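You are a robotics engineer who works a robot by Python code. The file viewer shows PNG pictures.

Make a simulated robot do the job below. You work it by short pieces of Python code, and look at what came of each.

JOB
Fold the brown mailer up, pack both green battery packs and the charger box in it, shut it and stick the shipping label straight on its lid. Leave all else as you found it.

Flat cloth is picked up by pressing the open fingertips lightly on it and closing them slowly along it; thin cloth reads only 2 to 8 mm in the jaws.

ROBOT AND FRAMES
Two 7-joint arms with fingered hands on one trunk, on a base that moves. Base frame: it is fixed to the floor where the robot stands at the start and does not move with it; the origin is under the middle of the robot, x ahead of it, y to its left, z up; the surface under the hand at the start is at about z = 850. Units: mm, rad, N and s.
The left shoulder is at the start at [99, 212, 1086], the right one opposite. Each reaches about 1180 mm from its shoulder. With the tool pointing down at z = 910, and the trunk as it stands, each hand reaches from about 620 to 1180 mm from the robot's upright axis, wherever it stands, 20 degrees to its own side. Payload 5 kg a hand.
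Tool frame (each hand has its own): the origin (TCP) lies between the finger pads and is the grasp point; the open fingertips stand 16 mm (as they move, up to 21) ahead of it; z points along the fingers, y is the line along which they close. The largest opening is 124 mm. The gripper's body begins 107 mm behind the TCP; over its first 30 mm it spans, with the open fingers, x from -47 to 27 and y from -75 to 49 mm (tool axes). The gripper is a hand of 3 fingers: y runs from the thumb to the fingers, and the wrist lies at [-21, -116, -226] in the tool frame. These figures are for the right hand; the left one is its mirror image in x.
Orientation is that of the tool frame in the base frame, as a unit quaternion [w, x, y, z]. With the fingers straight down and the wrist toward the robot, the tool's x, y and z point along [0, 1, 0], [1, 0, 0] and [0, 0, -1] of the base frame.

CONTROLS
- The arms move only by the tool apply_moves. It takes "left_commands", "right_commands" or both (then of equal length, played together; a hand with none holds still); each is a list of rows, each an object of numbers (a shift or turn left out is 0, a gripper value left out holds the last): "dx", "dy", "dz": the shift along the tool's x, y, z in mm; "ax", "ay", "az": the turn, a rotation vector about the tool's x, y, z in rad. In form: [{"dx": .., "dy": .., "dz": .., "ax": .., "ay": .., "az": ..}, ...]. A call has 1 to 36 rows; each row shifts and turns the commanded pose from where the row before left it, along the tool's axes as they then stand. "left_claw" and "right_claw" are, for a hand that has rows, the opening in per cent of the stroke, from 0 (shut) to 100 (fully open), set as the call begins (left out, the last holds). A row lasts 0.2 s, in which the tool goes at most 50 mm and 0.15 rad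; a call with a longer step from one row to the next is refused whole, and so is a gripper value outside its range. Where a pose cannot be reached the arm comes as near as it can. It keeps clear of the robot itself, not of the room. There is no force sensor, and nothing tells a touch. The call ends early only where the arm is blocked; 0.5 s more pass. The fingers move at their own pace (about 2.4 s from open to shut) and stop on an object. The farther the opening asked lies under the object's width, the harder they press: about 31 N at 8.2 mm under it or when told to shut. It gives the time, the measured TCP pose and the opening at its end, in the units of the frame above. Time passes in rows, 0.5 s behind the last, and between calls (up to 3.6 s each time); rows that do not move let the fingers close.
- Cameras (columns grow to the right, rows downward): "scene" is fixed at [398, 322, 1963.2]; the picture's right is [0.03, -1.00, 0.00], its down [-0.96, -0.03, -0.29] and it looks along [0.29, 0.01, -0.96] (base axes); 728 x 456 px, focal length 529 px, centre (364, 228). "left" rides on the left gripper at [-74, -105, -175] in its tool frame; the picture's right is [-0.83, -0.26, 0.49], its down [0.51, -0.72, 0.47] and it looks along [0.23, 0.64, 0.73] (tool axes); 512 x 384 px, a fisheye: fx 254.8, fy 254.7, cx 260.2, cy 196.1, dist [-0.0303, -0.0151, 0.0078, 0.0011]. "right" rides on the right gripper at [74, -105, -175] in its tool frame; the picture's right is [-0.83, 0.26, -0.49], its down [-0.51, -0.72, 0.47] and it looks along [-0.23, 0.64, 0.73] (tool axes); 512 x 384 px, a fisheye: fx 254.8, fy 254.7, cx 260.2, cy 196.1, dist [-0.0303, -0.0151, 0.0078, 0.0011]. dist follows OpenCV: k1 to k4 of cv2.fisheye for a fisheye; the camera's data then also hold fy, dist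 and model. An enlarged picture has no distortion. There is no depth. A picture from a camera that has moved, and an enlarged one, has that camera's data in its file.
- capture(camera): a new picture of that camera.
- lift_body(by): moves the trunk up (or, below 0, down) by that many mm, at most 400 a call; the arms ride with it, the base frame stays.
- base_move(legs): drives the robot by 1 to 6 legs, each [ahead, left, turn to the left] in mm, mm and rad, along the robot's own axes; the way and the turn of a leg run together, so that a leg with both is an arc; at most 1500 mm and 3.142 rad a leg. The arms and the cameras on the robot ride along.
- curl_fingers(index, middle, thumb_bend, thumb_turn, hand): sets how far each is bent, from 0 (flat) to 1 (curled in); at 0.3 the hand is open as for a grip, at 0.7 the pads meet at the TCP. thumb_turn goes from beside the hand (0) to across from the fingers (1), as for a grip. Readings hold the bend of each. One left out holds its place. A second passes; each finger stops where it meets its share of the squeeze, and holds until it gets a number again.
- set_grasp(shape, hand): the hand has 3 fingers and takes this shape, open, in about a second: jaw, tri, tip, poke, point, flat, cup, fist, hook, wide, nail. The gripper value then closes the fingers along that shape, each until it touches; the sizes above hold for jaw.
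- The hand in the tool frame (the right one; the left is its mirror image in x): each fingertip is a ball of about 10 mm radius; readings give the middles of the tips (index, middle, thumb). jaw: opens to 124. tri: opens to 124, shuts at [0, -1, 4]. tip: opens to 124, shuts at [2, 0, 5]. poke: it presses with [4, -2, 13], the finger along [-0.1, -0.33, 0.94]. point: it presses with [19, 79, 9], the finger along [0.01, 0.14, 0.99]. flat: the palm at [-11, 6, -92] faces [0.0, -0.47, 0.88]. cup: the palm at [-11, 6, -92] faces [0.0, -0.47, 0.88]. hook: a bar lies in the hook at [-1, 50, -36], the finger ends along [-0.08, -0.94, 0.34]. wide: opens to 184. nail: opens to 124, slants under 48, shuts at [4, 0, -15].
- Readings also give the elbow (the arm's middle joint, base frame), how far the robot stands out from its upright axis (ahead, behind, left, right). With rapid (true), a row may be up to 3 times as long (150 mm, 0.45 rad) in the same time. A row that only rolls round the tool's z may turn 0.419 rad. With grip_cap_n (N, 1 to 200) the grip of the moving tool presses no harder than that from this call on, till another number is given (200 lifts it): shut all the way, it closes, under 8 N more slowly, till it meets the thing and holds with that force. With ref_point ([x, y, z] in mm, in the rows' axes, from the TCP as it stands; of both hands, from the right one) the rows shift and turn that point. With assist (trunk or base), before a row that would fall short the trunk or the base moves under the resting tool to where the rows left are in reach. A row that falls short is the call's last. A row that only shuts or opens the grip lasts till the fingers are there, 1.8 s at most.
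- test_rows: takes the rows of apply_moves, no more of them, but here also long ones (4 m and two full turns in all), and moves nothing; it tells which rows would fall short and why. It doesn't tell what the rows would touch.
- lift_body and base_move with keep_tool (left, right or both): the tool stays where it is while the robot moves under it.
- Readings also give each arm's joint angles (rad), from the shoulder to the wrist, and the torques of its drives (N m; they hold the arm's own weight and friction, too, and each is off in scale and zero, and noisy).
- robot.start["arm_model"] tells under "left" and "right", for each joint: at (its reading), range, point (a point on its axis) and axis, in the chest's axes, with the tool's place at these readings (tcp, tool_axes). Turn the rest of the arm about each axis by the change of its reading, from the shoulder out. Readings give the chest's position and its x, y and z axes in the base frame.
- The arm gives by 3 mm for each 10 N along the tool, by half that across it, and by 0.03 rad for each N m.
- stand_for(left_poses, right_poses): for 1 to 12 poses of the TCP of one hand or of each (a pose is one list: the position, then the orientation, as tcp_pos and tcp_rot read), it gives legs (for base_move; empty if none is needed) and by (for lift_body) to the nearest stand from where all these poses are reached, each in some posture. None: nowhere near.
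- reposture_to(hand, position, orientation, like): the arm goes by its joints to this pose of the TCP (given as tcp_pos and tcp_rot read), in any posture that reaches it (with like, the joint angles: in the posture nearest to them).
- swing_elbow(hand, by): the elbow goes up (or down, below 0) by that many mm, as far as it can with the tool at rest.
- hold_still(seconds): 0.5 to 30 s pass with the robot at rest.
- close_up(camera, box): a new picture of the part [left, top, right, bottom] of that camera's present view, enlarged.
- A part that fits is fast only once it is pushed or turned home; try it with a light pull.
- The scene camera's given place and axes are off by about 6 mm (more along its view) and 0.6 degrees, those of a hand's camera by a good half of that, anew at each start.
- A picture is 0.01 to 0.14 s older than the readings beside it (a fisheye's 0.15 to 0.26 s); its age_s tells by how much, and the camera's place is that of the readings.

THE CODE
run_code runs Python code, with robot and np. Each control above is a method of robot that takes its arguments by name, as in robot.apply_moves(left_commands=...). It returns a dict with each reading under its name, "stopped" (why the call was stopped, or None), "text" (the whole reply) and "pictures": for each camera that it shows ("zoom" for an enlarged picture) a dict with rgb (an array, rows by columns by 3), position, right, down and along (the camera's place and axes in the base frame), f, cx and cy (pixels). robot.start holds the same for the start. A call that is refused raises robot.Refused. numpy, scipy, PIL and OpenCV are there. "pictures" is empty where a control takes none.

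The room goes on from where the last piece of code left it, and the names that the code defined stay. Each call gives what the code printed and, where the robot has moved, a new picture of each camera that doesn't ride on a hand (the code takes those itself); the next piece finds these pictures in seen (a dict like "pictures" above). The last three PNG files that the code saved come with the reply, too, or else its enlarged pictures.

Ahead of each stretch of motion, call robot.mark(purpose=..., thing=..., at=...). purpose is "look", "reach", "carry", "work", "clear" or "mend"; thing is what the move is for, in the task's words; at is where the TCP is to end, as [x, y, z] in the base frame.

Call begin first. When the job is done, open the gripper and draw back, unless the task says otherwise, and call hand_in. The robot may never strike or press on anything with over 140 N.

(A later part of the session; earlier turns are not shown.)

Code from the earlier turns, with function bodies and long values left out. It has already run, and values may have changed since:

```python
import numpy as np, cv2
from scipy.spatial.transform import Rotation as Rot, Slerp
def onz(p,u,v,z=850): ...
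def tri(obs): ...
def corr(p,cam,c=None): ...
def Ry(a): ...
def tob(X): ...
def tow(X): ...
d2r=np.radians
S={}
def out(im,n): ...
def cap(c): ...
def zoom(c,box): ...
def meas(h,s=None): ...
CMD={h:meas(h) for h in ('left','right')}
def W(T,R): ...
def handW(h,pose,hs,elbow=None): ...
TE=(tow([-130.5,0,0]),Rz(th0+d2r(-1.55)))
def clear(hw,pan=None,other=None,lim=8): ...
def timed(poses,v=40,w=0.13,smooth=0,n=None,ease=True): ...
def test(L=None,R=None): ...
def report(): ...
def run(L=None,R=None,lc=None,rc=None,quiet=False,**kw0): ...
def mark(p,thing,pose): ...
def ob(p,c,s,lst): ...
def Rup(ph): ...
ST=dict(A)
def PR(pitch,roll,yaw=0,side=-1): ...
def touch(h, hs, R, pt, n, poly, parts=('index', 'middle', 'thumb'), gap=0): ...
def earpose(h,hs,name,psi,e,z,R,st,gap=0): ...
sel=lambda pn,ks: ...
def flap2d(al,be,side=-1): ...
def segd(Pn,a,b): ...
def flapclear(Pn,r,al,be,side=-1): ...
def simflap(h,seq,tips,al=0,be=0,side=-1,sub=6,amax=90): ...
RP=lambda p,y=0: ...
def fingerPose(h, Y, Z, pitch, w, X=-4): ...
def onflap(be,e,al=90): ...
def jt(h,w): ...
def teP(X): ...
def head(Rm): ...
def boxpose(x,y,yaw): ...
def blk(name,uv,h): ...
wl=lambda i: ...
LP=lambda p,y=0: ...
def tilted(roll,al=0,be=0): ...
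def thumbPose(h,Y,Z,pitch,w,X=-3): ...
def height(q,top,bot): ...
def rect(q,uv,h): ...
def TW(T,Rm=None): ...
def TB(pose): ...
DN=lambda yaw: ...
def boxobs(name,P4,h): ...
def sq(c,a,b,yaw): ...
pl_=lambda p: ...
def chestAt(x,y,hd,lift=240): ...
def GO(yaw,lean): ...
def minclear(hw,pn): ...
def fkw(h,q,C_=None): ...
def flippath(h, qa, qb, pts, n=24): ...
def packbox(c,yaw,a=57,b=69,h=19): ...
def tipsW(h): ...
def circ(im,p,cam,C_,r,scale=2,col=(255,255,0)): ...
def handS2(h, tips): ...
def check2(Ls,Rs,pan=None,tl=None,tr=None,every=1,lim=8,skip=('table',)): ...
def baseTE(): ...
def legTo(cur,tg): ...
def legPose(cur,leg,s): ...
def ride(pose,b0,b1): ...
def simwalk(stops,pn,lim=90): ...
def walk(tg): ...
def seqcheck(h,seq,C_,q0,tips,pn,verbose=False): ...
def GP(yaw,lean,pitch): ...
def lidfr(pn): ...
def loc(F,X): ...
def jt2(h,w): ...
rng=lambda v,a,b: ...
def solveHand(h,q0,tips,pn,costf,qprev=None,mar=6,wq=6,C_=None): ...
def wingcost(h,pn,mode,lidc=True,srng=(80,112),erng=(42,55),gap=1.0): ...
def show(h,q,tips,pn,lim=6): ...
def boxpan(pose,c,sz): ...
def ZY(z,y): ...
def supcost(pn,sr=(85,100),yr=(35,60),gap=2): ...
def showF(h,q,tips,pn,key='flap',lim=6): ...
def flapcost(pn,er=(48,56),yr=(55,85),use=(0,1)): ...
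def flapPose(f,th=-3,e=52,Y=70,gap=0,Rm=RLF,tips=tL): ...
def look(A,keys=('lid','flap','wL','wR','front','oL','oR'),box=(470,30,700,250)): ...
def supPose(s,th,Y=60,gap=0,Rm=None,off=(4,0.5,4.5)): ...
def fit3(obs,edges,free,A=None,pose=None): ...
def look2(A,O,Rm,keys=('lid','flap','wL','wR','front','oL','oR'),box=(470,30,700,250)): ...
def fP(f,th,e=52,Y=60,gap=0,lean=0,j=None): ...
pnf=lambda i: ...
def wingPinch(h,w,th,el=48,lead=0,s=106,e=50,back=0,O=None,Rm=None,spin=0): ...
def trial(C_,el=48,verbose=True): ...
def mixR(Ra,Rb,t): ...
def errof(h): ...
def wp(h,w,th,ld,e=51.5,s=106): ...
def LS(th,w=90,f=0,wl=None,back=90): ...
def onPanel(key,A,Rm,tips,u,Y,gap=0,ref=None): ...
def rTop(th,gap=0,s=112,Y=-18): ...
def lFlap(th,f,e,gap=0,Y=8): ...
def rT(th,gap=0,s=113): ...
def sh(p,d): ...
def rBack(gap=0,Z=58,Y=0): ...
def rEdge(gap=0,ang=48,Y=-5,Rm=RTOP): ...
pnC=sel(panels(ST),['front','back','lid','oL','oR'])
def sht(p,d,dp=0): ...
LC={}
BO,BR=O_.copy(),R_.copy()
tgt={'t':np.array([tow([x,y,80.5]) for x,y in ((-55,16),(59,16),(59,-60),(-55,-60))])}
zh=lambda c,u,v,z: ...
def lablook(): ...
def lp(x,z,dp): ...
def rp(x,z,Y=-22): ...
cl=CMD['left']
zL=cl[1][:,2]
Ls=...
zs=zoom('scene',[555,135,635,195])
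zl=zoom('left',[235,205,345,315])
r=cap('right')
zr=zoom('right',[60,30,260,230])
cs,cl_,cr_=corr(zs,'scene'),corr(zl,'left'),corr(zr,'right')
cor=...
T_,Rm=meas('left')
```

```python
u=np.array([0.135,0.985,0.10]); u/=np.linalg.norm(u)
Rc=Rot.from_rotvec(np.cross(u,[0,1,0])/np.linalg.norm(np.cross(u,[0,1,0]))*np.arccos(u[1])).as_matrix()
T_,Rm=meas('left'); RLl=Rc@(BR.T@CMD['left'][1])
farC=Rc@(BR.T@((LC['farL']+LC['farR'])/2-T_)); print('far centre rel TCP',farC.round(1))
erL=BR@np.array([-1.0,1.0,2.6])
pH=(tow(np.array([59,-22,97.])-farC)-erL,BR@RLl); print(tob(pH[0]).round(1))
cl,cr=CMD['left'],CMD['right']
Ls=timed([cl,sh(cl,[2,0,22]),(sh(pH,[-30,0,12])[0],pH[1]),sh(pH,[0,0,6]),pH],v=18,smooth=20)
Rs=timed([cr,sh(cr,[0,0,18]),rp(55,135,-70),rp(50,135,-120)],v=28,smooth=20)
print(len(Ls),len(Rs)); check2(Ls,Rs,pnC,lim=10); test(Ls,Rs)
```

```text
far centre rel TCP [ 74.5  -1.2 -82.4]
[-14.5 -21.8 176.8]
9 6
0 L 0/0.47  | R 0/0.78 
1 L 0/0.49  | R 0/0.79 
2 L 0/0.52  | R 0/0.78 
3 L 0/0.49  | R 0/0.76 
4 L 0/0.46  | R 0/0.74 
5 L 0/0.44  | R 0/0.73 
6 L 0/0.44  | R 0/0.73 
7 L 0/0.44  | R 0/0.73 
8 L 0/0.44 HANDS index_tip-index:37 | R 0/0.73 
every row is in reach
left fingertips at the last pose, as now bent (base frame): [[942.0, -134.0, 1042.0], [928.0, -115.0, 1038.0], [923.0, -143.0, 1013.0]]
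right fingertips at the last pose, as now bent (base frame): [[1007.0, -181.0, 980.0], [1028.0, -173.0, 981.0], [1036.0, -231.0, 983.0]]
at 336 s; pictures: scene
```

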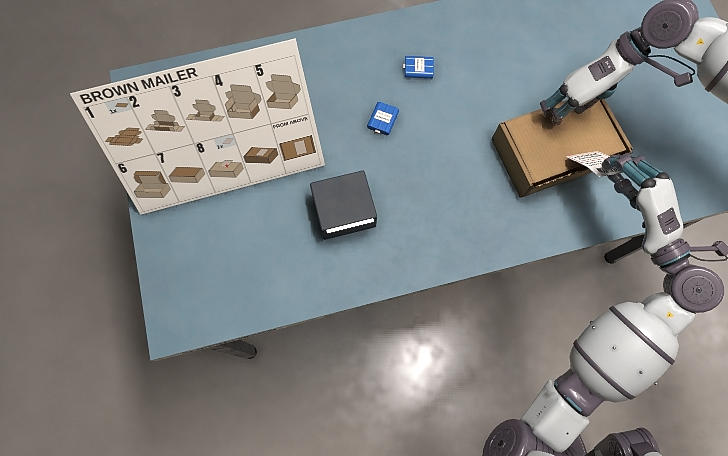

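```python
Ls=timed([cl,sh(cl,[2,0,26]),(sh(pH,[-30,0,16])[0],pH[1]),sh(pH,[0,0,6])],v=18,smooth=20)
mark('mend','shipping label',Ls[-1]); run(Ls,Rs)
zs,zl,zr=lablook()
```

```text
["left joints allow a turn about the tool's z of: [5.76, -2.269]", "right joints allow a turn about the tool's z of: [0.698, -0.873]"]
left tcp [-16.8 -19.7 184. ] err [-2.3  2.1  1.2] [ 0.  -0.1 -0.1] w 16.2 bend [0.66, 0.65, 0.64, 1.0]
   tips [[-2.5, -22.9, 195.7], [-8.0, -0.4, 192.7], [-23.9, -24.6, 166.2]] 
   q [0.712, 0.072, -0.773, 1.78, -1.133, -1.264, 1.312] tq [31.11, -7.08, 10.71, 14.56, -1.35, 0.65, 0.57]
right tcp [  50.1 -123.   136.7] err [-2.4 -3.5 -2. ] [-0.2  0.4 -0.4] w 34.3 bend [0.58, 0.58, 0.59, 1.0]
   tips [[41.5, -94.9, 130.9], [65.1, -95.9, 130.9], [49.7, -151.7, 133.9]] 
   q [1.7, 0.482, -1.484, 0.984, -1.107, 1.258, 1.822] tq [40.28, -1.55, 16.96, 1.79, 1.08, -0.97, 0.51]
at 338 s; pictures: scene, s.png, r.png
```

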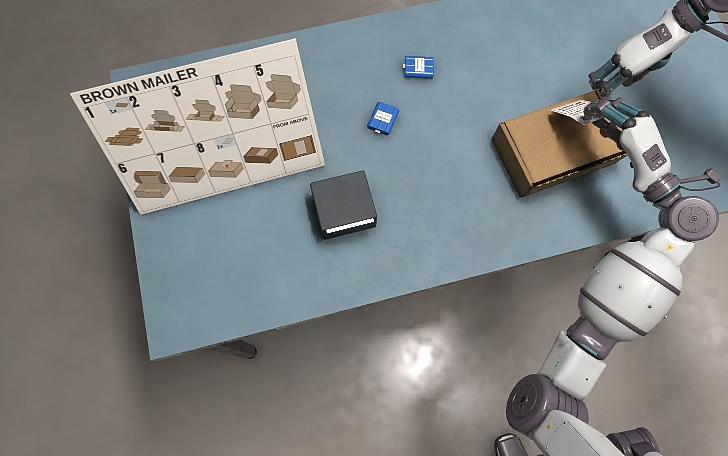

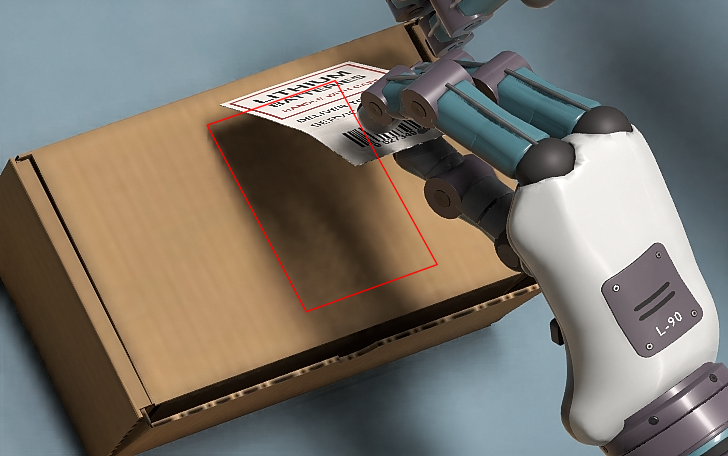

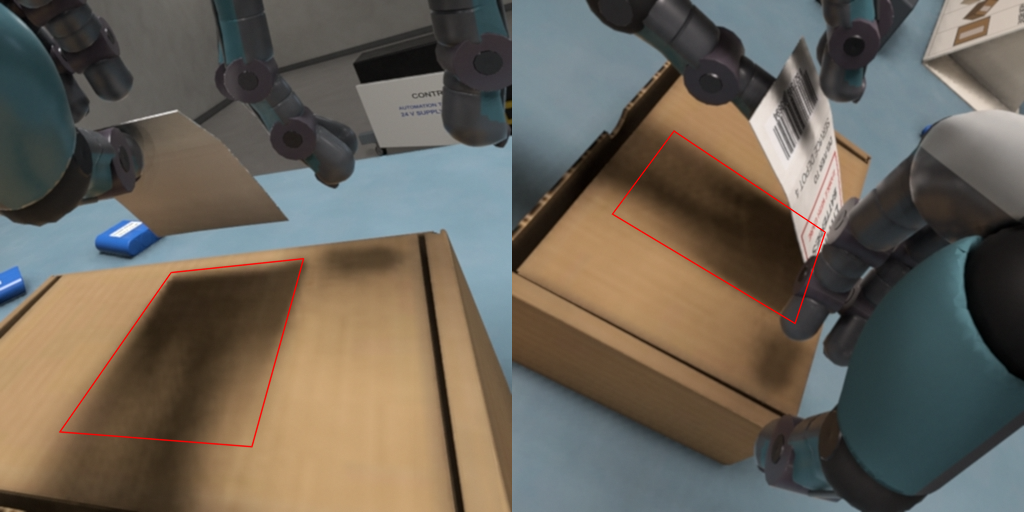

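```python
cs,cl_,cr_=corr(zs,'scene'),corr(zl,'left'),corr(zr,'right')
cor={'farL':[(cs,220,104),(cl_,157,237)],'farR':[(cs,349,62),(cl_,288,220)],'nearR':[(cl_,177,110),(cr_,238,119)],'nearL':[(cs,356,166),(cr_,292,37)]}
for k,o in cor.items():
    X,e=tri(o); LC[k]=X; print(k,tob(X).round(1),np.round(e,1))
for a,b in (('farL','farR'),('nearL','nearR')):
    d=BR.T@(LC[a]-LC[b]); print(a,d.round(1),(d/np.linalg.norm(d)).round(3))
for a,b in (('farL','nearL'),('farR','nearR')):
    d=BR.T@(LC[a]-LC[b]); print(a,d.round(1),np.linalg.norm(d).round(1))
T_,Rm=meas('left'); th_=T_+Rm@np.array(S['left_fingertips'][2]); print('thumb',tob(th_).round(1),(BR.T@Rm).round(2))
```

```text
farL [ 59.1  16.5 101.4] [0.5 0.5]
farR [ 58.8 -59.5 100. ] [0.2 0.2]
nearR [-24.3 -60.2 179.7] [0.5 0.5]
nearL [-22.3  15.5 179.5] [0.3 0.3]
farL [ 0.3 76.1  1.4] [0.   1.   0.02]
nearL [ 2.1 75.7 -0.3] [ 0.03  1.   -0.  ]
farL [ 81.4   1.  -78. ] 112.8
farR [ 83.1   0.7 -79.7] 115.2
thumb [-23.9 -24.6 166.2] [[-0.24  0.49  0.84]
 [ 0.95  0.28  0.11]
 [-0.18  0.82 -0.54]]
at 338 s; pictures: none, as the robot has not moved
```

```python
Nw=(LC['nearL']+LC['nearR'])/2; Nloc=Rm.T@(Nw-T_); erL=BR@np.array([-0.8,1.0,2.5]); R0=BR.T@CMD['left'][1]
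def lN(x,z,dp,err=True):
    Rw=BR@Ry(d2r(dp))@R0; return (tow([x,-22.3,z])-Rw@Nloc-(erL if err else 0),Rw)
way=[(-23.3,172,0),(-23.3,163,0),(-24.5,157.5,0),(-32.7,147,1),(-41,133,3),(-44.8,121,6),(-45.5,113,8),(-45.5,110,9)]
Ls=[lN(*w) for w in way]
RPR=ZY([0.04,0.02,-1.0],[0,1,0.02]); tRn=np.array(S['right_fingertips']); print((tRn@RPR.T).round(1))
erR=BR@np.array([-2.5,-0.5,-3.7])
for x in (46,8,0): print(x,clear(handW('left',lN(*way[-1],err=False),handS2('left',S['left_fingertips'])),pnC,handW('right',W([x,-22,96],RPR),handS2('right',tRn)),14))
test(Ls,None)
```

```text
[[ -8.7  28.2  -4.8]
 [ 14.9  27.4  -4.7]
 [ -0.1 -28.6  -3.9]]
46 thumb-front:8 thumb-lid:6 thumb_tip-lid:8
8 thumb-front:8 thumb-lid:6 thumb_tip-lid:8 HANDS index-palm:7
0 thumb-front:8 thumb-lid:6 thumb_tip-lid:8 HANDS index-palm:1
every row is in reach
left fingertips at the last pose, as now bent (base frame): [[922.0, -142.0, 973.0], [907.0, -122.0, 970.0], [899.0, -153.0, 947.0]]
at 338 s; pictures: scene
```

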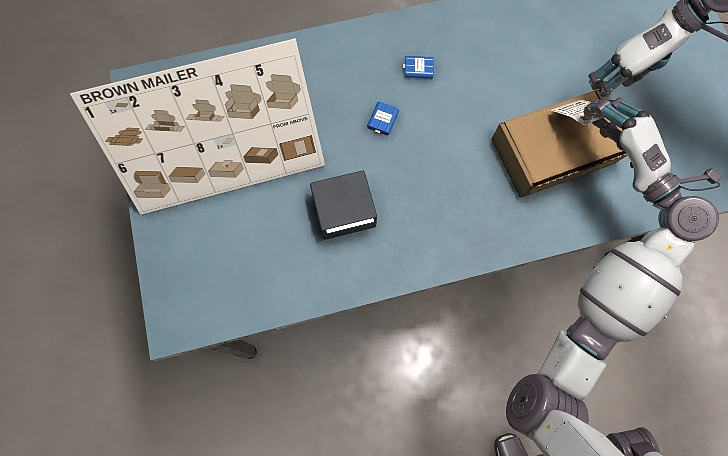

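```python
RTH=ZY([0.05,0.42,-0.9],[0,0.9,0.42])
def rth(x,z,Y=-22,err=True):
    Rw=BR@RTH; return (tow([x,Y,z])-Rw@tRn[2]-(erR if err else 0),Rw)
for x in (48,25,12,3): print(x,clear(handW('left',lN(*way[-1],err=False),handS2('left',S['left_fingertips'])),None,handW('right',rth(x,91,err=False),handS2('right',tRn)),14))
cr=CMD['right']
Rs=[cr]*3+timed([cr,rth(50,122,-60),rth(48,112),rth(48,101)],v=20,w=0.1,smooth=20)
check2(Ls,Rs,pnC,lim=8); test(Ls,Rs)
```

```text
48 
25 HANDS index-palm:23
12 HANDS index-palm:13
3 HANDS index-palm:7
0 L 0/0.47 HANDS index_tip-index:37 | R 0/0.74 
1 L 0/0.47 HANDS index_tip-index:36 | R 0/0.74 
2 L 0/0.47 HANDS index_tip-index:38 | R 0/0.74 
3 L 0/0.46  | R 0/0.74 
4 L 0/0.46  | R 0/0.76 
5 L 0/0.45  | R 0/0.77 
6 L 0/0.44 thumb-lid:6 thumb_tip-lid:8 | R 0/0.78 
7 L 0/0.44 thumb-front:6 thumb-lid:3 thumb_tip-lid:5 | R 0/0.78 
8 L 0/0.44 thumb-front:6 thumb-lid:3 thumb_tip-lid:5 | R 0/0.80 
9 L 0/0.44 thumb-front:6 thumb-lid:3 thumb_tip-lid:5 | R 0/0.82 
10 L 0/0.44 thumb-front:6 thumb-lid:3 thumb_tip-lid:5 | R 0/0.81 
11 L 0/0.44 thumb-front:6 thumb-lid:3 thumb_tip-lid:5 | R 0/0.80 
every row is in reach
left fingertips at the last pose, as now bent (base frame): [[922.0, -142.0, 973.0], [907.0, -122.0, 970.0], [899.0, -153.0, 947.0]]
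right fingertips at the last pose, as now bent (base frame): [[958.0, -69.0, 973.0], [981.0, -60.0, 974.0], [986.0, -114.0, 951.0]]
at 338 s; pictures: scene
```

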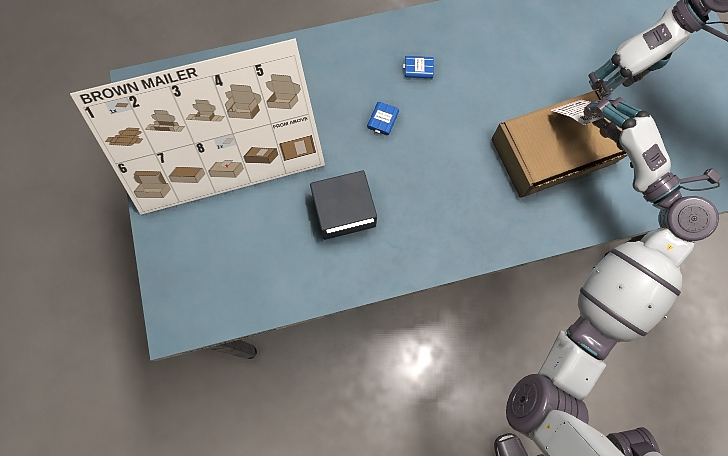

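```python
mark('carry','shipping label',Ls[-1]); run(Ls,Rs)
zs,zl,zr=lablook()
```

```text
["left joints allow a turn about the tool's z of: [5.585, -2.094]", "right joints allow a turn about the tool's z of: [0.873, -0.873]"]
left tcp [-38.3 -20.2 113.4] err [-0.7  0.4  2.6] [-0.  -0.3  0.3] w 16.0 bend [0.66, 0.65, 0.64, 1.0]
   tips [[-22.4, -23.3, 122.8], [-28.4, -0.9, 120.7], [-48.0, -25.2, 96.9]] 
   q [0.648, 0.063, -0.77, 1.766, -1.056, -1.302, 1.281] tq [28.56, -7.27, 9.65, 14.34, -1.54, 0.63, 0.59]
right tcp [ 47.2   1.8 117.9] err [-3.3 -1.3 -1.9] [-0.1  0.1 -0.2] w 34.3 bend [0.58, 0.58, 0.59, 1.0]
   tips [[38.7, 29.6, 124.8], [62.3, 28.6, 124.8], [47.1, -22.9, 102.8]] 
   q [1.501, 0.405, -1.274, 0.939, -0.855, 1.161, 1.646] tq [39.29, 0.2, 15.75, 7.05, 1.47, -0.87, 0.54]
at 341 s; pictures: scene, s.png, r.png
```

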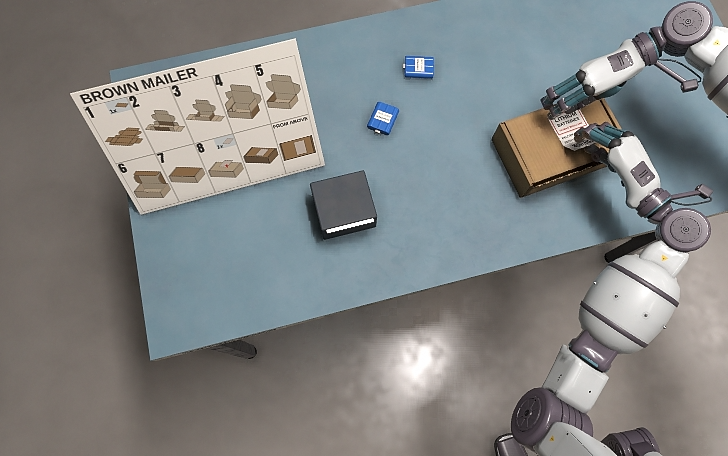

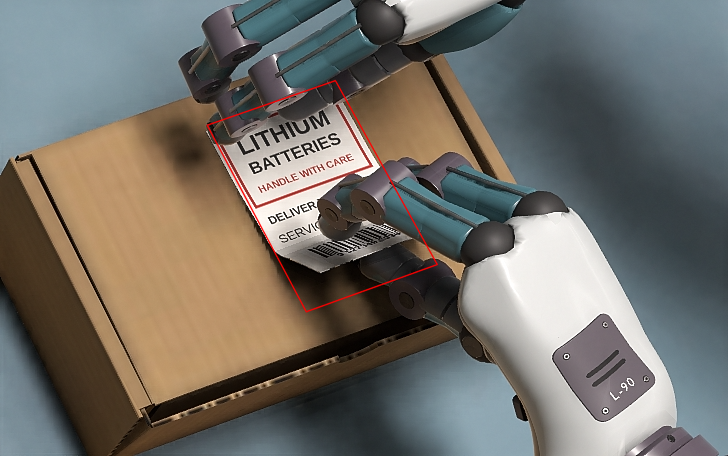

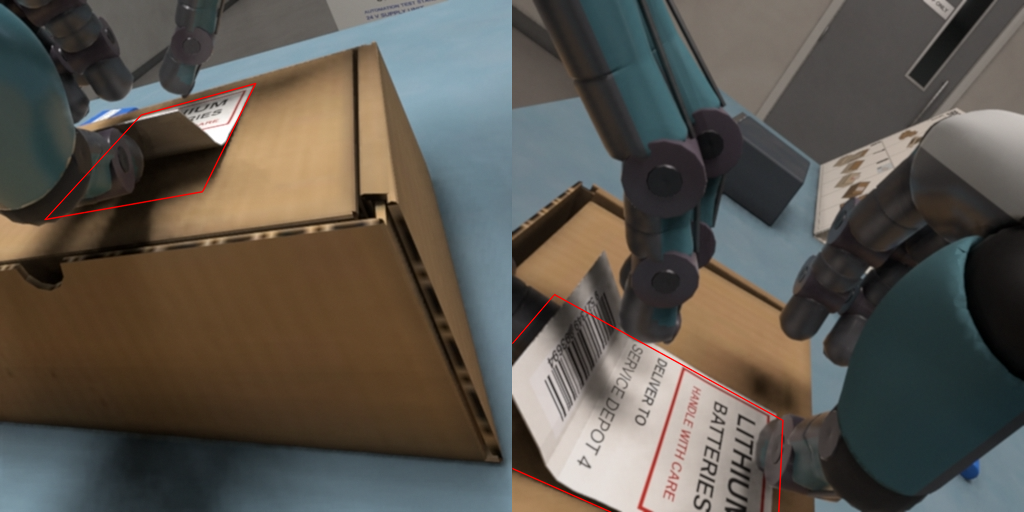

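```python
erR=BR@np.array([-3.2,-1.2,-2.5])
Rs=[rth(48,93),rth(48,87),rth(48,84),rth(48,84),rth(44,84),rth(37,84),rth(30,84)]
mark('work','shipping label',rth(0,91)); run(None,Rs)
zs,zl,zr=lablook()
```

```text
["right joints allow a turn about the tool's z of: [0.873, -6.283]"]
left tcp [-39.6 -19.2 113.5] err [-2.   1.5  2.7] [-0.2 -0.3  0.2] w 13.8 bend [0.66, 0.65, 0.66, 1.0]
   tips [[-23.6, -22.2, 122.9], [-29.7, 0.2, 120.7], [-48.3, -24.2, 97.3]] 
   q [0.648, 0.063, -0.77, 1.766, -1.054, -1.302, 1.281] tq [29.28, -7.29, 9.69, 14.53, -1.45, 0.35, 0.54]
right tcp [ 35.6   2.3 106.2] err [ 2.4 -1.5  4.6] [-0.2 -0.4 -0.2] w 35.3 bend [0.58, 0.58, 0.59, 1.0]
   tips [[27.0, 30.2, 113.0], [50.6, 29.2, 113.2], [37.6, -20.0, 92.3]] 
   q [1.48, 0.435, -1.279, 1.0, -0.864, 1.126, 1.651] tq [29.27, 1.89, 7.76, 4.23, -0.25, 1.05, 0.65]
at 343 s; pictures: scene, s.png, r.png
```

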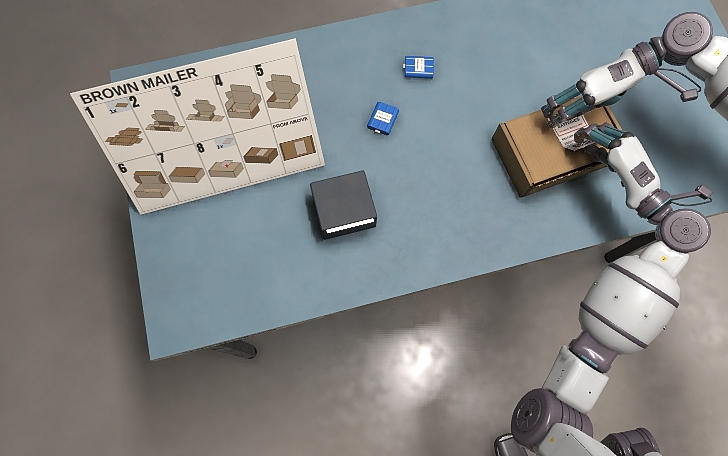

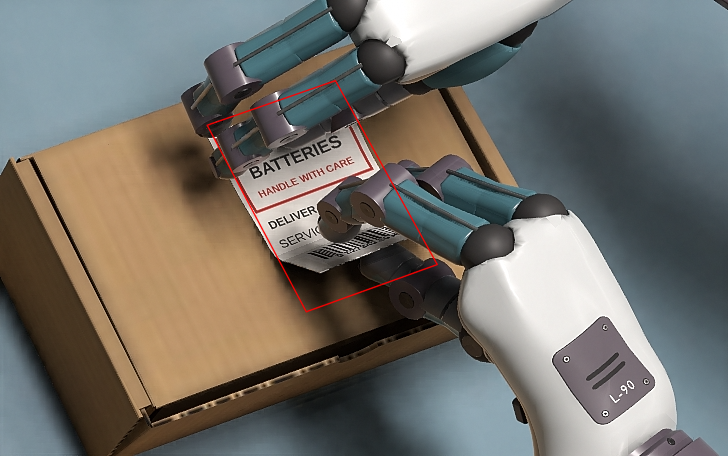

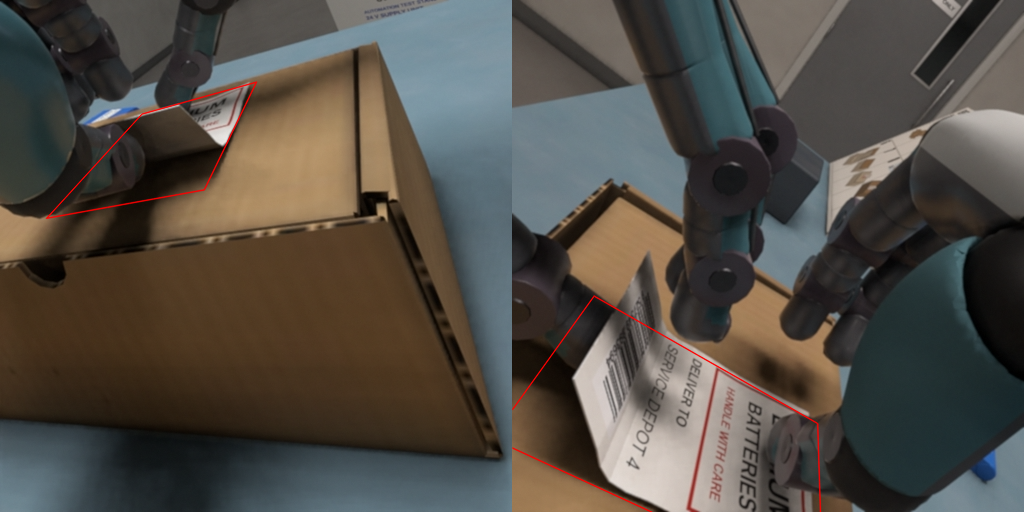

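```python
def rth(x,z,Y=-22,err=True,lean=0):
    Rw=BR@Ry(d2r(lean))@RTH; return (tow([x,Y,z])-Rw@tRn[2]-(erR if err else 0),Rw)
way2=[(28,86.5,1),(21,87,3),(13,87,6),(5,87,9),(-2,87,11),(-6,87,12),(-5,86,12)]
Rs=[rth(x,z,lean=ln) for x,z,ln in way2]
Lh=handW('left',meas('left'),handS2('left',S['left_fingertips']))
for x,z,ln in way2[-3:]: print(clear(Lh,None,handW('right',rth(x,92,err=False,lean=ln),handS2('right',tRn))))
test(None,Rs)
```

```text
HANDS index_tip-thumb:11
HANDS index_tip-thumb:9
HANDS index_tip-thumb:10
every row is in reach
right fingertips at the last pose, as now bent (base frame): [[914.0, -87.0, 959.0], [936.0, -78.0, 955.0], [939.0, -130.0, 937.0]]
at 343 s; pictures: scene
```

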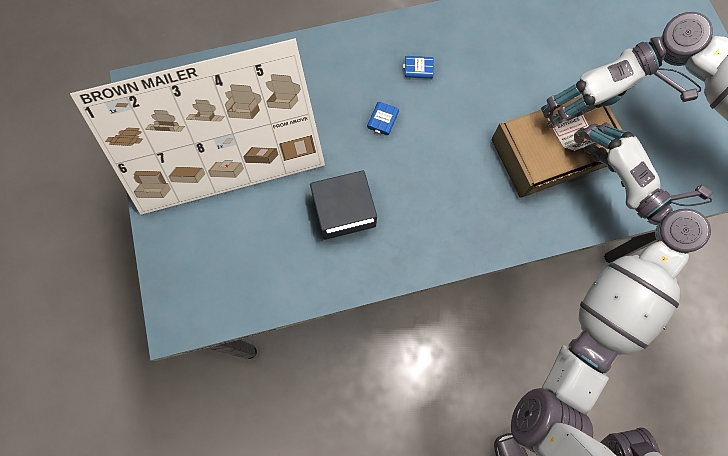

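```python
run(None,Rs)
zs,zl,zr=lablook()
```

```text
["right joints allow a turn about the tool's z of: [0.873, -0.873]"]
left tcp [-39.2 -20.6 112.9] err [-1.6  0.   2.1] [-0.  -0.3  0.3] w 15.5 bend [0.66, 0.65, 0.65, 1.0]
   tips [[-23.3, -23.7, 122.3], [-29.3, -1.3, 120.2], [-47.9, -25.6, 96.7]] 
   q [0.648, 0.063, -0.77, 1.765, -1.056, -1.302, 1.281] tq [29.65, -8.58, 9.53, 15.48, -1.58, 0.74, 0.56]
right tcp [  0.8   2.1 106.6] err [-0.6 -1.7  3.3] [-0.8 -0.  -0.1] w 37.8 bend [0.58, 0.58, 0.57, 1.0]
   tips [[-6.2, 30.0, 114.8], [16.9, 29.0, 109.9], [-2.2, -24.2, 91.9]] 
   q [1.492, 0.438, -1.318, 0.997, -0.824, 1.215, 1.819] tq [31.13, 0.2, 8.92, 5.7, 0.08, 0.45, 0.61]
at 345 s; pictures: scene, s.png, r.png
```

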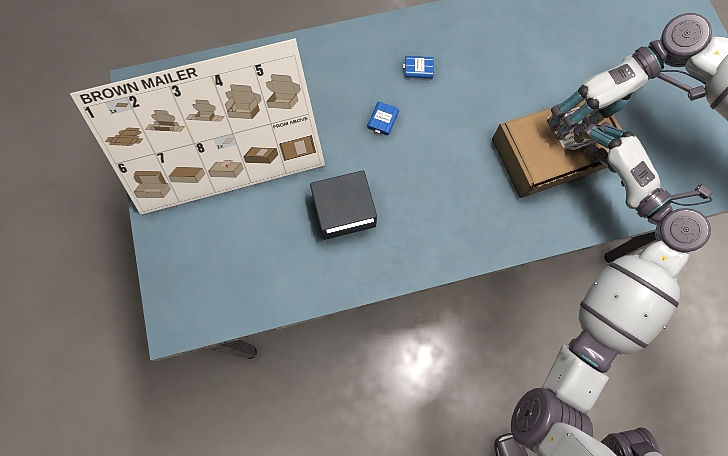

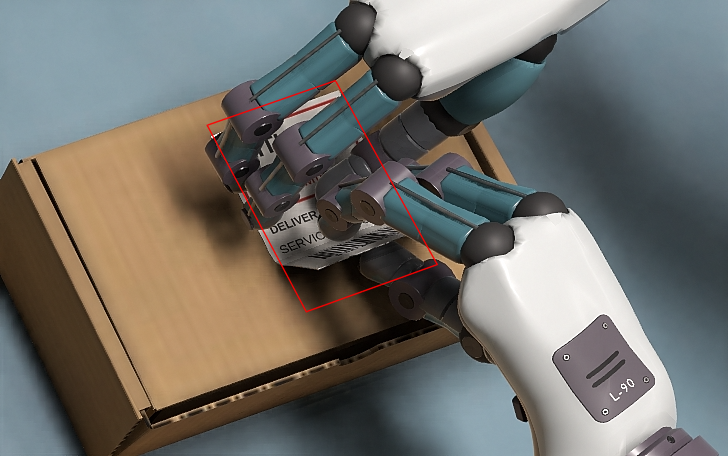

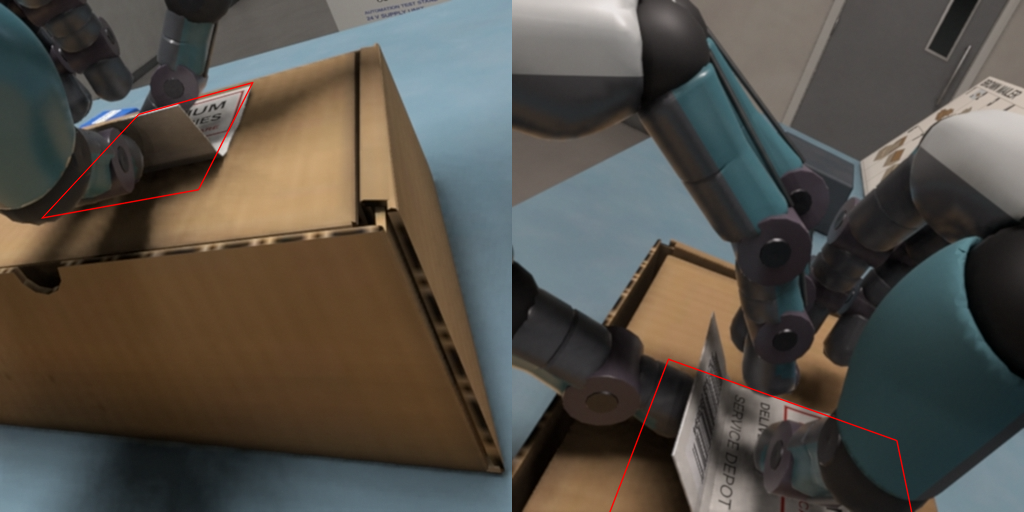

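```python
cl=CMD['left']
Ls=[sh(cl,[-d,0,0.1*d]) for d in (2,5,8,11,14,16)]
mark('clear','shipping label',sh(cl,[-90,20,50])); run(Ls,None)
zs,zl,zr=lablook()
```

```text
["left joints allow a turn about the tool's z of: [5.76, -1.92]"]
left tcp [-54.6 -20.1 115.3] err [-1.   0.5  2.9] [-0.  -0.3  0.3] w 13.6 bend [0.66, 0.65, 0.66, 1.0]
   tips [[-38.6, -23.2, 124.7], [-44.7, -0.8, 122.6], [-63.2, -24.7, 98.9]] 
   q [0.623, 0.065, -0.778, 1.801, -1.07, -1.316, 1.267] tq [28.78, -9.04, 9.36, 14.7, -1.52, 0.63, 0.62]
right tcp [  0.3   1.8 106.1] err [-1.  -2.   2.8] [-0.8 -0.  -0.1] w 37.1 bend [0.58, 0.58, 0.57, 1.0]
   tips [[-6.6, 29.7, 114.3], [16.5, 28.7, 109.4], [-2.8, -23.3, 91.4]] 
   q [1.492, 0.438, -1.318, 0.998, -0.824, 1.215, 1.819] tq [31.94, -1.4, 10.05, 5.86, 0.37, -0.03, 0.5]
at 347 s; pictures: scene, s.png, r.png
```

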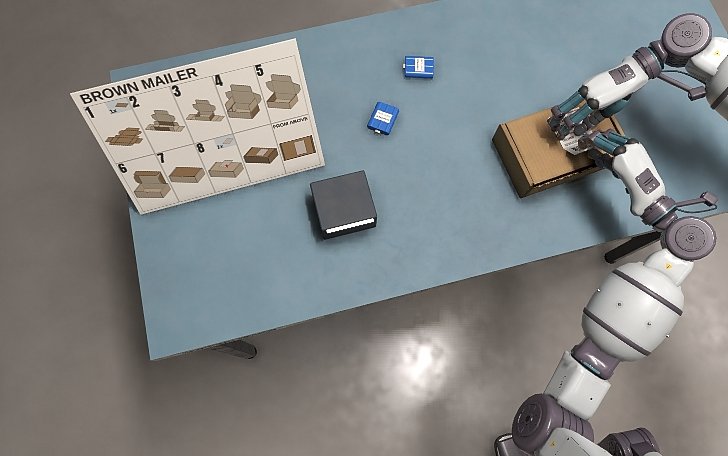

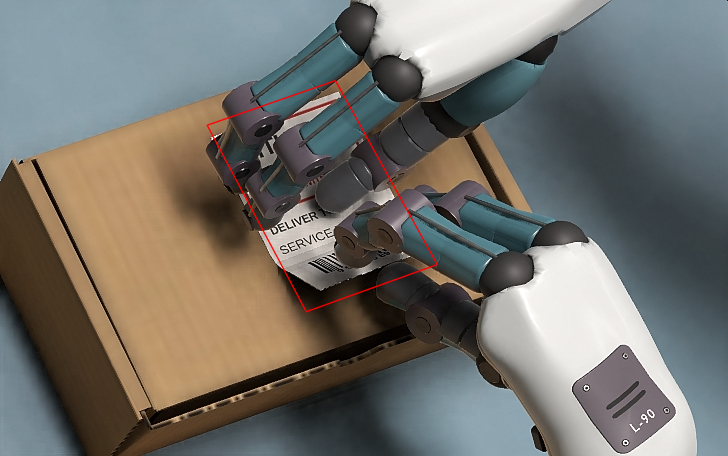

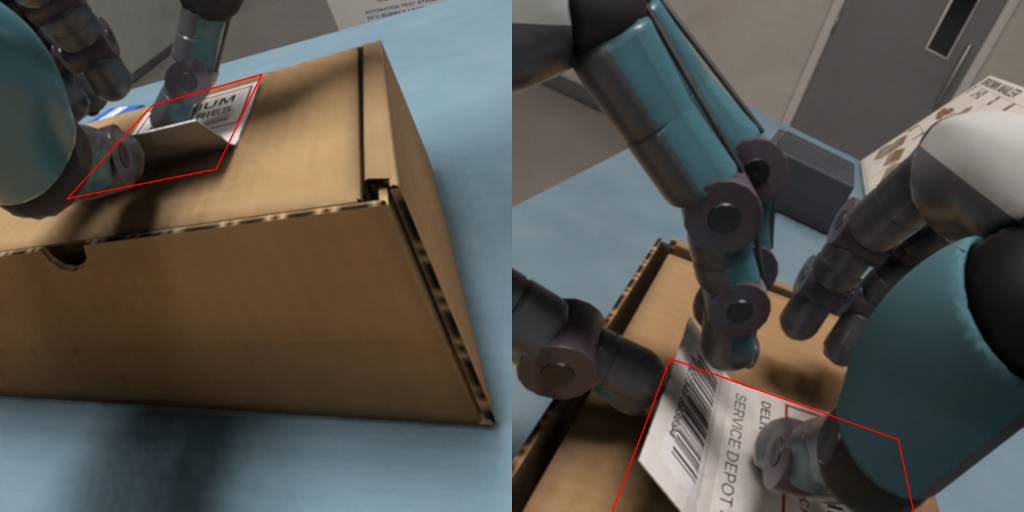

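```python
cl=CMD['left']
Ls=[sh(cl,[-d,0,0.25*d]) for d in (3,8,14,20,24)]
run(Ls,None)
zs,zl,zr=lablook()
```

```text
["left joints allow a turn about the tool's z of: [5.76, -1.745]"]
left tcp [-78.9 -20.5 119.5] err [-1.3  0.2  1.1] [-0.  -0.3  0.3] w 13.6 bend [0.66, 0.65, 0.66, 1.0]
   tips [[-62.9, -23.5, 128.9], [-69.0, -1.1, 126.8], [-87.5, -25.0, 103.1]] 
   q [0.6, 0.072, -0.801, 1.854, -1.084, -1.347, 1.25] tq [26.75, -7.98, 9.41, 14.97, -1.52, 0.76, 0.58]
right tcp [  0.1   0.1 106.5] err [-1.3 -3.8  3.2] [-0.8 -0.  -0.1] w 36.0 bend [0.58, 0.58, 0.58, 1.0]
   tips [[-6.9, 28.0, 114.7], [16.2, 27.0, 109.8], [-3.1, -25.0, 91.8]] 
   q [1.492, 0.44, -1.318, 1.0, -0.824, 1.213, 1.822] tq [31.83, -1.75, 10.17, 6.09, 0.38, -0.51, 0.49]
at 348 s; pictures: scene, s.png, r.png
```

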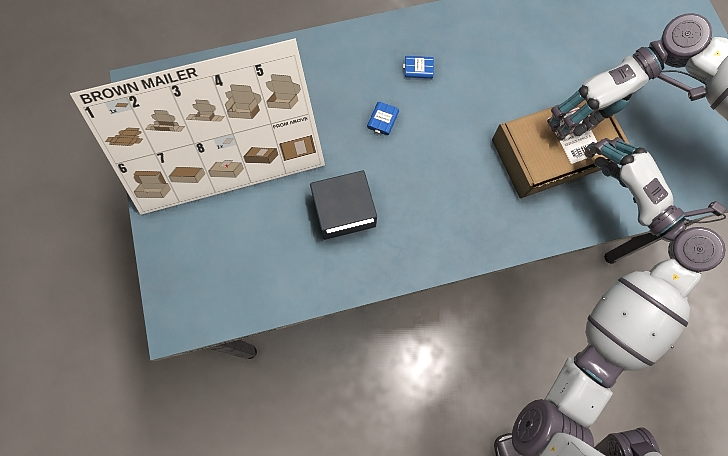

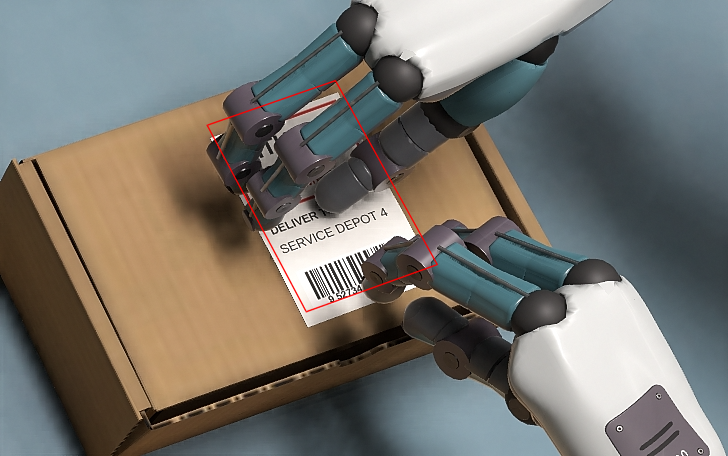

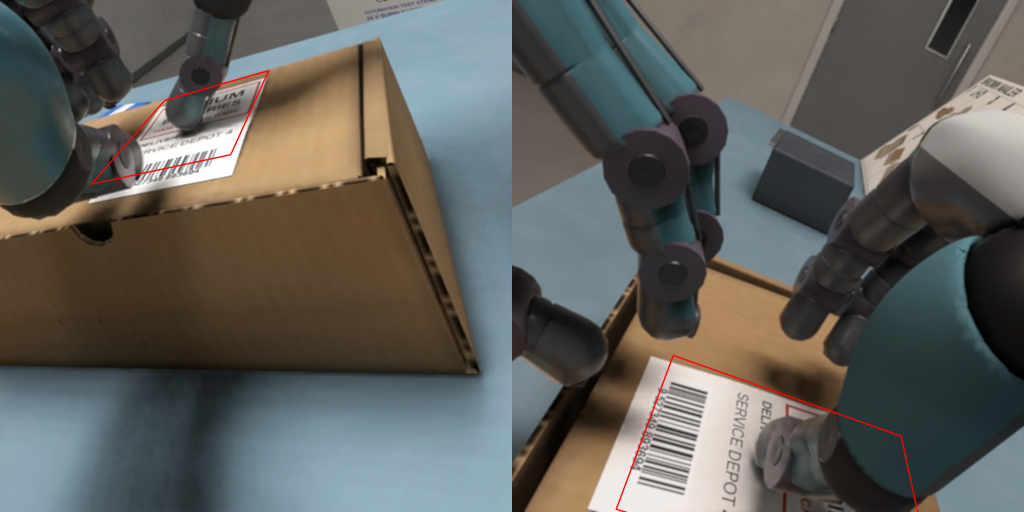

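```python
cl=CMD['left']
Ls=timed([cl,sh(cl,[-45,15,25]),sh(cl,[-100,130,70])],v=26,smooth=40)
way3=[(-8,87,12),(-15,87,11),(-24,87,10),(-33,87,8),(-42,87,6),(-50,87,5),(-56,87,4),(-58,87,4)]
Rs=[rth(x,z,lean=ln) for x,z,ln in way3]
check2(Ls,Rs,pnC,lim=5); test(Ls,Rs)
mark('work','shipping label',Rs[-1]); run(Ls,Rs,lc=40)
z1=zoom('scene',[480,80,660,215]); out(z1['rgb'],'a.png')
zr=zoom('right',[120,130,360,370]); zl=zoom('left',[240,170,440,370]); out(np.hstack([zl['rgb'],zr['rgb']]),'r.png')
```

```text
0 L 0/0.47  | R 0/0.80 thumb-lid:2 thumb_tip-lid:-1
1 L 0/0.47  | R 0/0.83 thumb-lid:2 thumb_tip-lid:-0
2 L 0/0.48  | R 0/0.86 thumb-lid:2 thumb_tip-lid:-0
3 L 0/0.44  | R 0/0.90 thumb-lid:2 thumb_tip-lid:-0
4 L 0/0.38  | R 0/0.94 thumb-lid:2 thumb_tip-lid:-0
5 L 0/0.32  | R 0/0.97 thumb-lid:2 thumb_tip-lid:-0
6 L 0/0.26  | R 0/0.99 thumb-lid:2 thumb_tip-lid:-0
7 L 0/0.22  | R 0/1.00 thumb-lid:2 thumb_tip-lid:-0
8 L 0/0.20  | R 0/1.00 thumb-lid:2 thumb_tip-lid:-0
every row is in reach
left fingertips at the last pose, as now bent (base frame): [[742.0, -75.0, 1050.0], [728.0, -56.0, 1047.0], [720.0, -86.0, 1024.0]]
right fingertips at the last pose, as now bent (base frame): [[862.0, -108.0, 959.0], [884.0, -99.0, 959.0], [888.0, -154.0, 937.0]]
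["left joints allow a turn about the tool's z of: [5.934, -1.745]", "right joints allow a turn about the tool's z of: [1.222, -5.236]"]
left tcp [-179.4  110.9  190.6] err [-1.8  1.5  2.2] [-0.3 -0.3  0.1] w 46.1 bend [0.54, 0.54, 0.55, 1.0]
   tips [[-152.1, 112.8, 214.2], [-159.3, 136.7, 210.2], [-197.8, 101.4, 162.1]] 
   q [0.456, 0.3, -0.759, 2.318, -0.991, -1.463, 1.086] tq [19.83, 0.62, 9.85, 12.75, -1.31, 1.01, 0.54]
right tcp [-55.7   1.6 105.5] err [-2.  -2.2  0.9] [-0.5  0.1 -0.2] w 36.6 bend [0.58, 0.58, 0.58, 1.0]
   tips [[-63.7, 29.4, 112.8], [-40.2, 28.5, 111.2], [-56.7, -24.4, 89.9]] 
   q [1.431, 0.602, -1.311, 1.332, -0.883, 1.026, 1.82] tq [32.45, 2.69, 16.17, 5.95, 0.97, -0.48, 0.51]
at 350 s; pictures: scene, a.png, r.png
```

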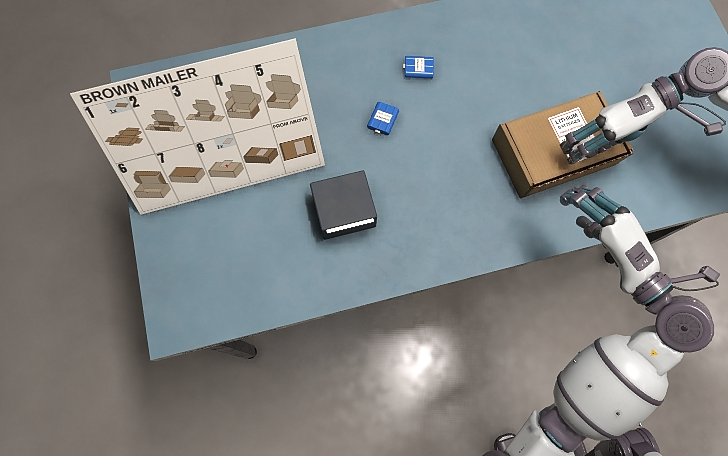

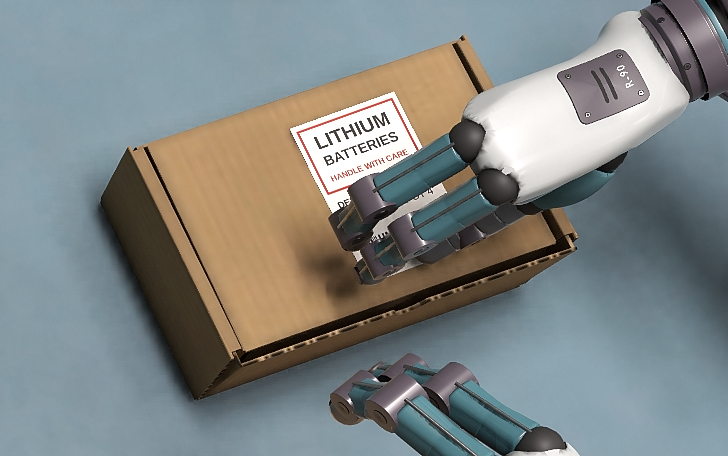

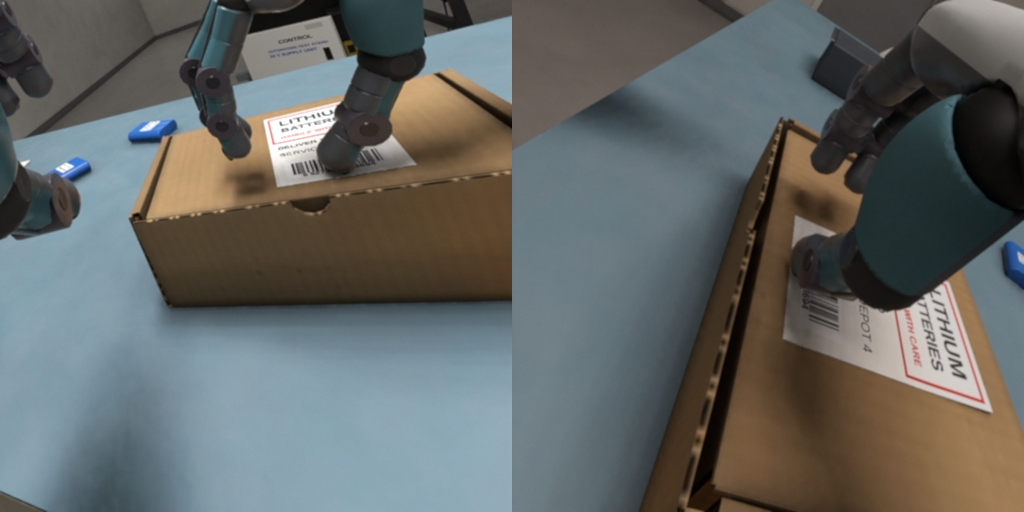

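```python
obs=ob(z1,'scene',1,[('bottom',3,197,400),('bottom',2,99,206),('oL',2,128,152),('lid',1,145,146),('front',3,577,249),('lid',3,556,238),('lid',0,452,42),('lid',2,243,349)])
A_,O_,R_=fit3(obs,[],['x','y','yaw'],ST)
BO,BR=O_.copy(),R_.copy(); print(teP(BO).round(1),head(BR)-head(TE[1]))
cs,cl_,cr_=corr(z1,'scene'),corr(zl,'left'),corr(zr,'right')
for nm,c,uvs in (('scene',cs,[(291,129),(394,92)]),('left',cl_,[(278,186),(416,164),(263,119)]),('right',cr_,[(283,217),(270,339),(480,413)])): print(nm,[tob(onz(c,*x,850+80.7)).round(1).tolist() for x in uvs])
zr2=zoom('right',[280,260,350,330]); zs2=zoom('scene',[540,98,600,140]); out(zr2['rgb'],'r.png'); out(zs2['rgb'],'s.png'); report()
```

```text
{'x': -4.1, 'y': 0.3, 'yaw': -0.4} res [2.7 0.9 0.8 0.1 1.3 0.7 2.  1.1] []
[228.9 -15.4   0. ] 5.856407917954041
scene [[55.1, 16.8, 80.7], [56.3, -58.3, 80.7]]
left [[-64.0, 19.2, 80.7], [-63.0, -55.1, 80.7], [61.4, 22.8, 80.7]]
right [[-62.0, 9.0, 80.7], [-61.2, -62.9, 80.7], [55.9, -57.7, 80.7]]
left tcp [-176.   109.5  190.6] err [-1.8  1.5  2.2] [-0.3 -0.3  0.1] w 46.1 bend [0.54, 0.54, 0.55, 1.0]
   tips [[-148.7, 111.5, 214.2], [-156.1, 135.4, 210.2], [-194.4, 99.9, 162.1]] 
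   q [0.456, 0.3, -0.759, 2.318, -0.991, -1.463, 1.086] tq [19.83, 0.62, 9.85, 12.75, -1.31, 1.01, 0.54]
right tcp [-51.6   1.  105.5] err [-2.  -2.3  0.9] [-0.5  0.1 -0.2] w 36.6 bend [0.58, 0.58, 0.58, 1.0]
   tips [[-59.8, 28.8, 112.8], [-36.3, 27.9, 111.2], [-52.5, -25.0, 89.9]] 
   q [1.431, 0.602, -1.311, 1.332, -0.883, 1.026, 1.82] tq [32.45, 2.69, 16.17, 5.95, 0.97, -0.48, 0.51]
at 350 s; pictures: r.png, s.png
```

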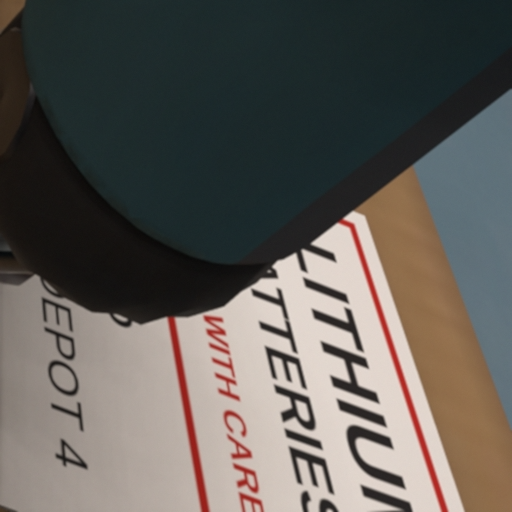

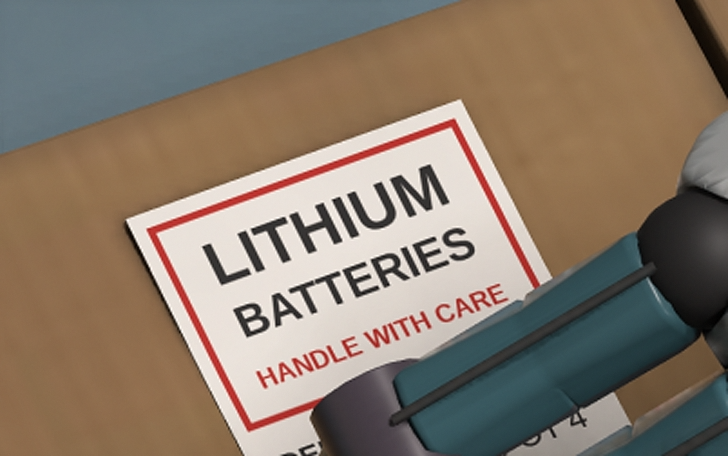

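```python
print(RPR, RTH, erR)
report()
```

```text
[[-1.   -0.    0.04]
 [ 0.    1.    0.02]
 [-0.04  0.02 -1.  ]] [[-1.    0.    0.05]
 [ 0.02  0.91  0.42]
 [-0.05  0.42 -0.91]] [-2.5  -2.33 -2.5 ]
left tcp [-176.   109.5  190.6] err [-1.8  1.5  2.2] [-0.3 -0.3  0.1] w 46.1 bend [0.54, 0.54, 0.55, 1.0]
   tips [[-148.7, 111.5, 214.2], [-156.1, 135.4, 210.2], [-194.4, 99.9, 162.1]] 
   q [0.456, 0.3, -0.759, 2.318, -0.991, -1.463, 1.086] tq [19.83, 0.62, 9.85, 12.75, -1.31, 1.01, 0.54]
right tcp [-51.6   1.  105.5] err [-2.  -2.3  0.9] [-0.5  0.1 -0.2] w 36.6 bend [0.58, 0.58, 0.58, 1.0]
   tips [[-59.8, 28.8, 112.8], [-36.3, 27.9, 111.2], [-52.5, -25.0, 89.9]] 
   q [1.431, 0.602, -1.311, 1.332, -0.883, 1.026, 1.82] tq [32.45, 2.69, 16.17, 5.95, 0.97, -0.48, 0.51]
at 350 s; pictures: none, as the robot has not moved
```

```python
zs,zl,zr=lablook()
out(cap('scene')['rgb'],'full.png')
print(tgt)
```

```text
{'t': array([[ 876.83, -117.4 ,  930.5 ],
       [ 982.18,  -73.85,  930.5 ],
       [1011.21, -144.09,  930.5 ],
       [ 905.86, -187.63,  930.5 ]])}
at 350 s; pictures: s.png, r.png, full.png
```

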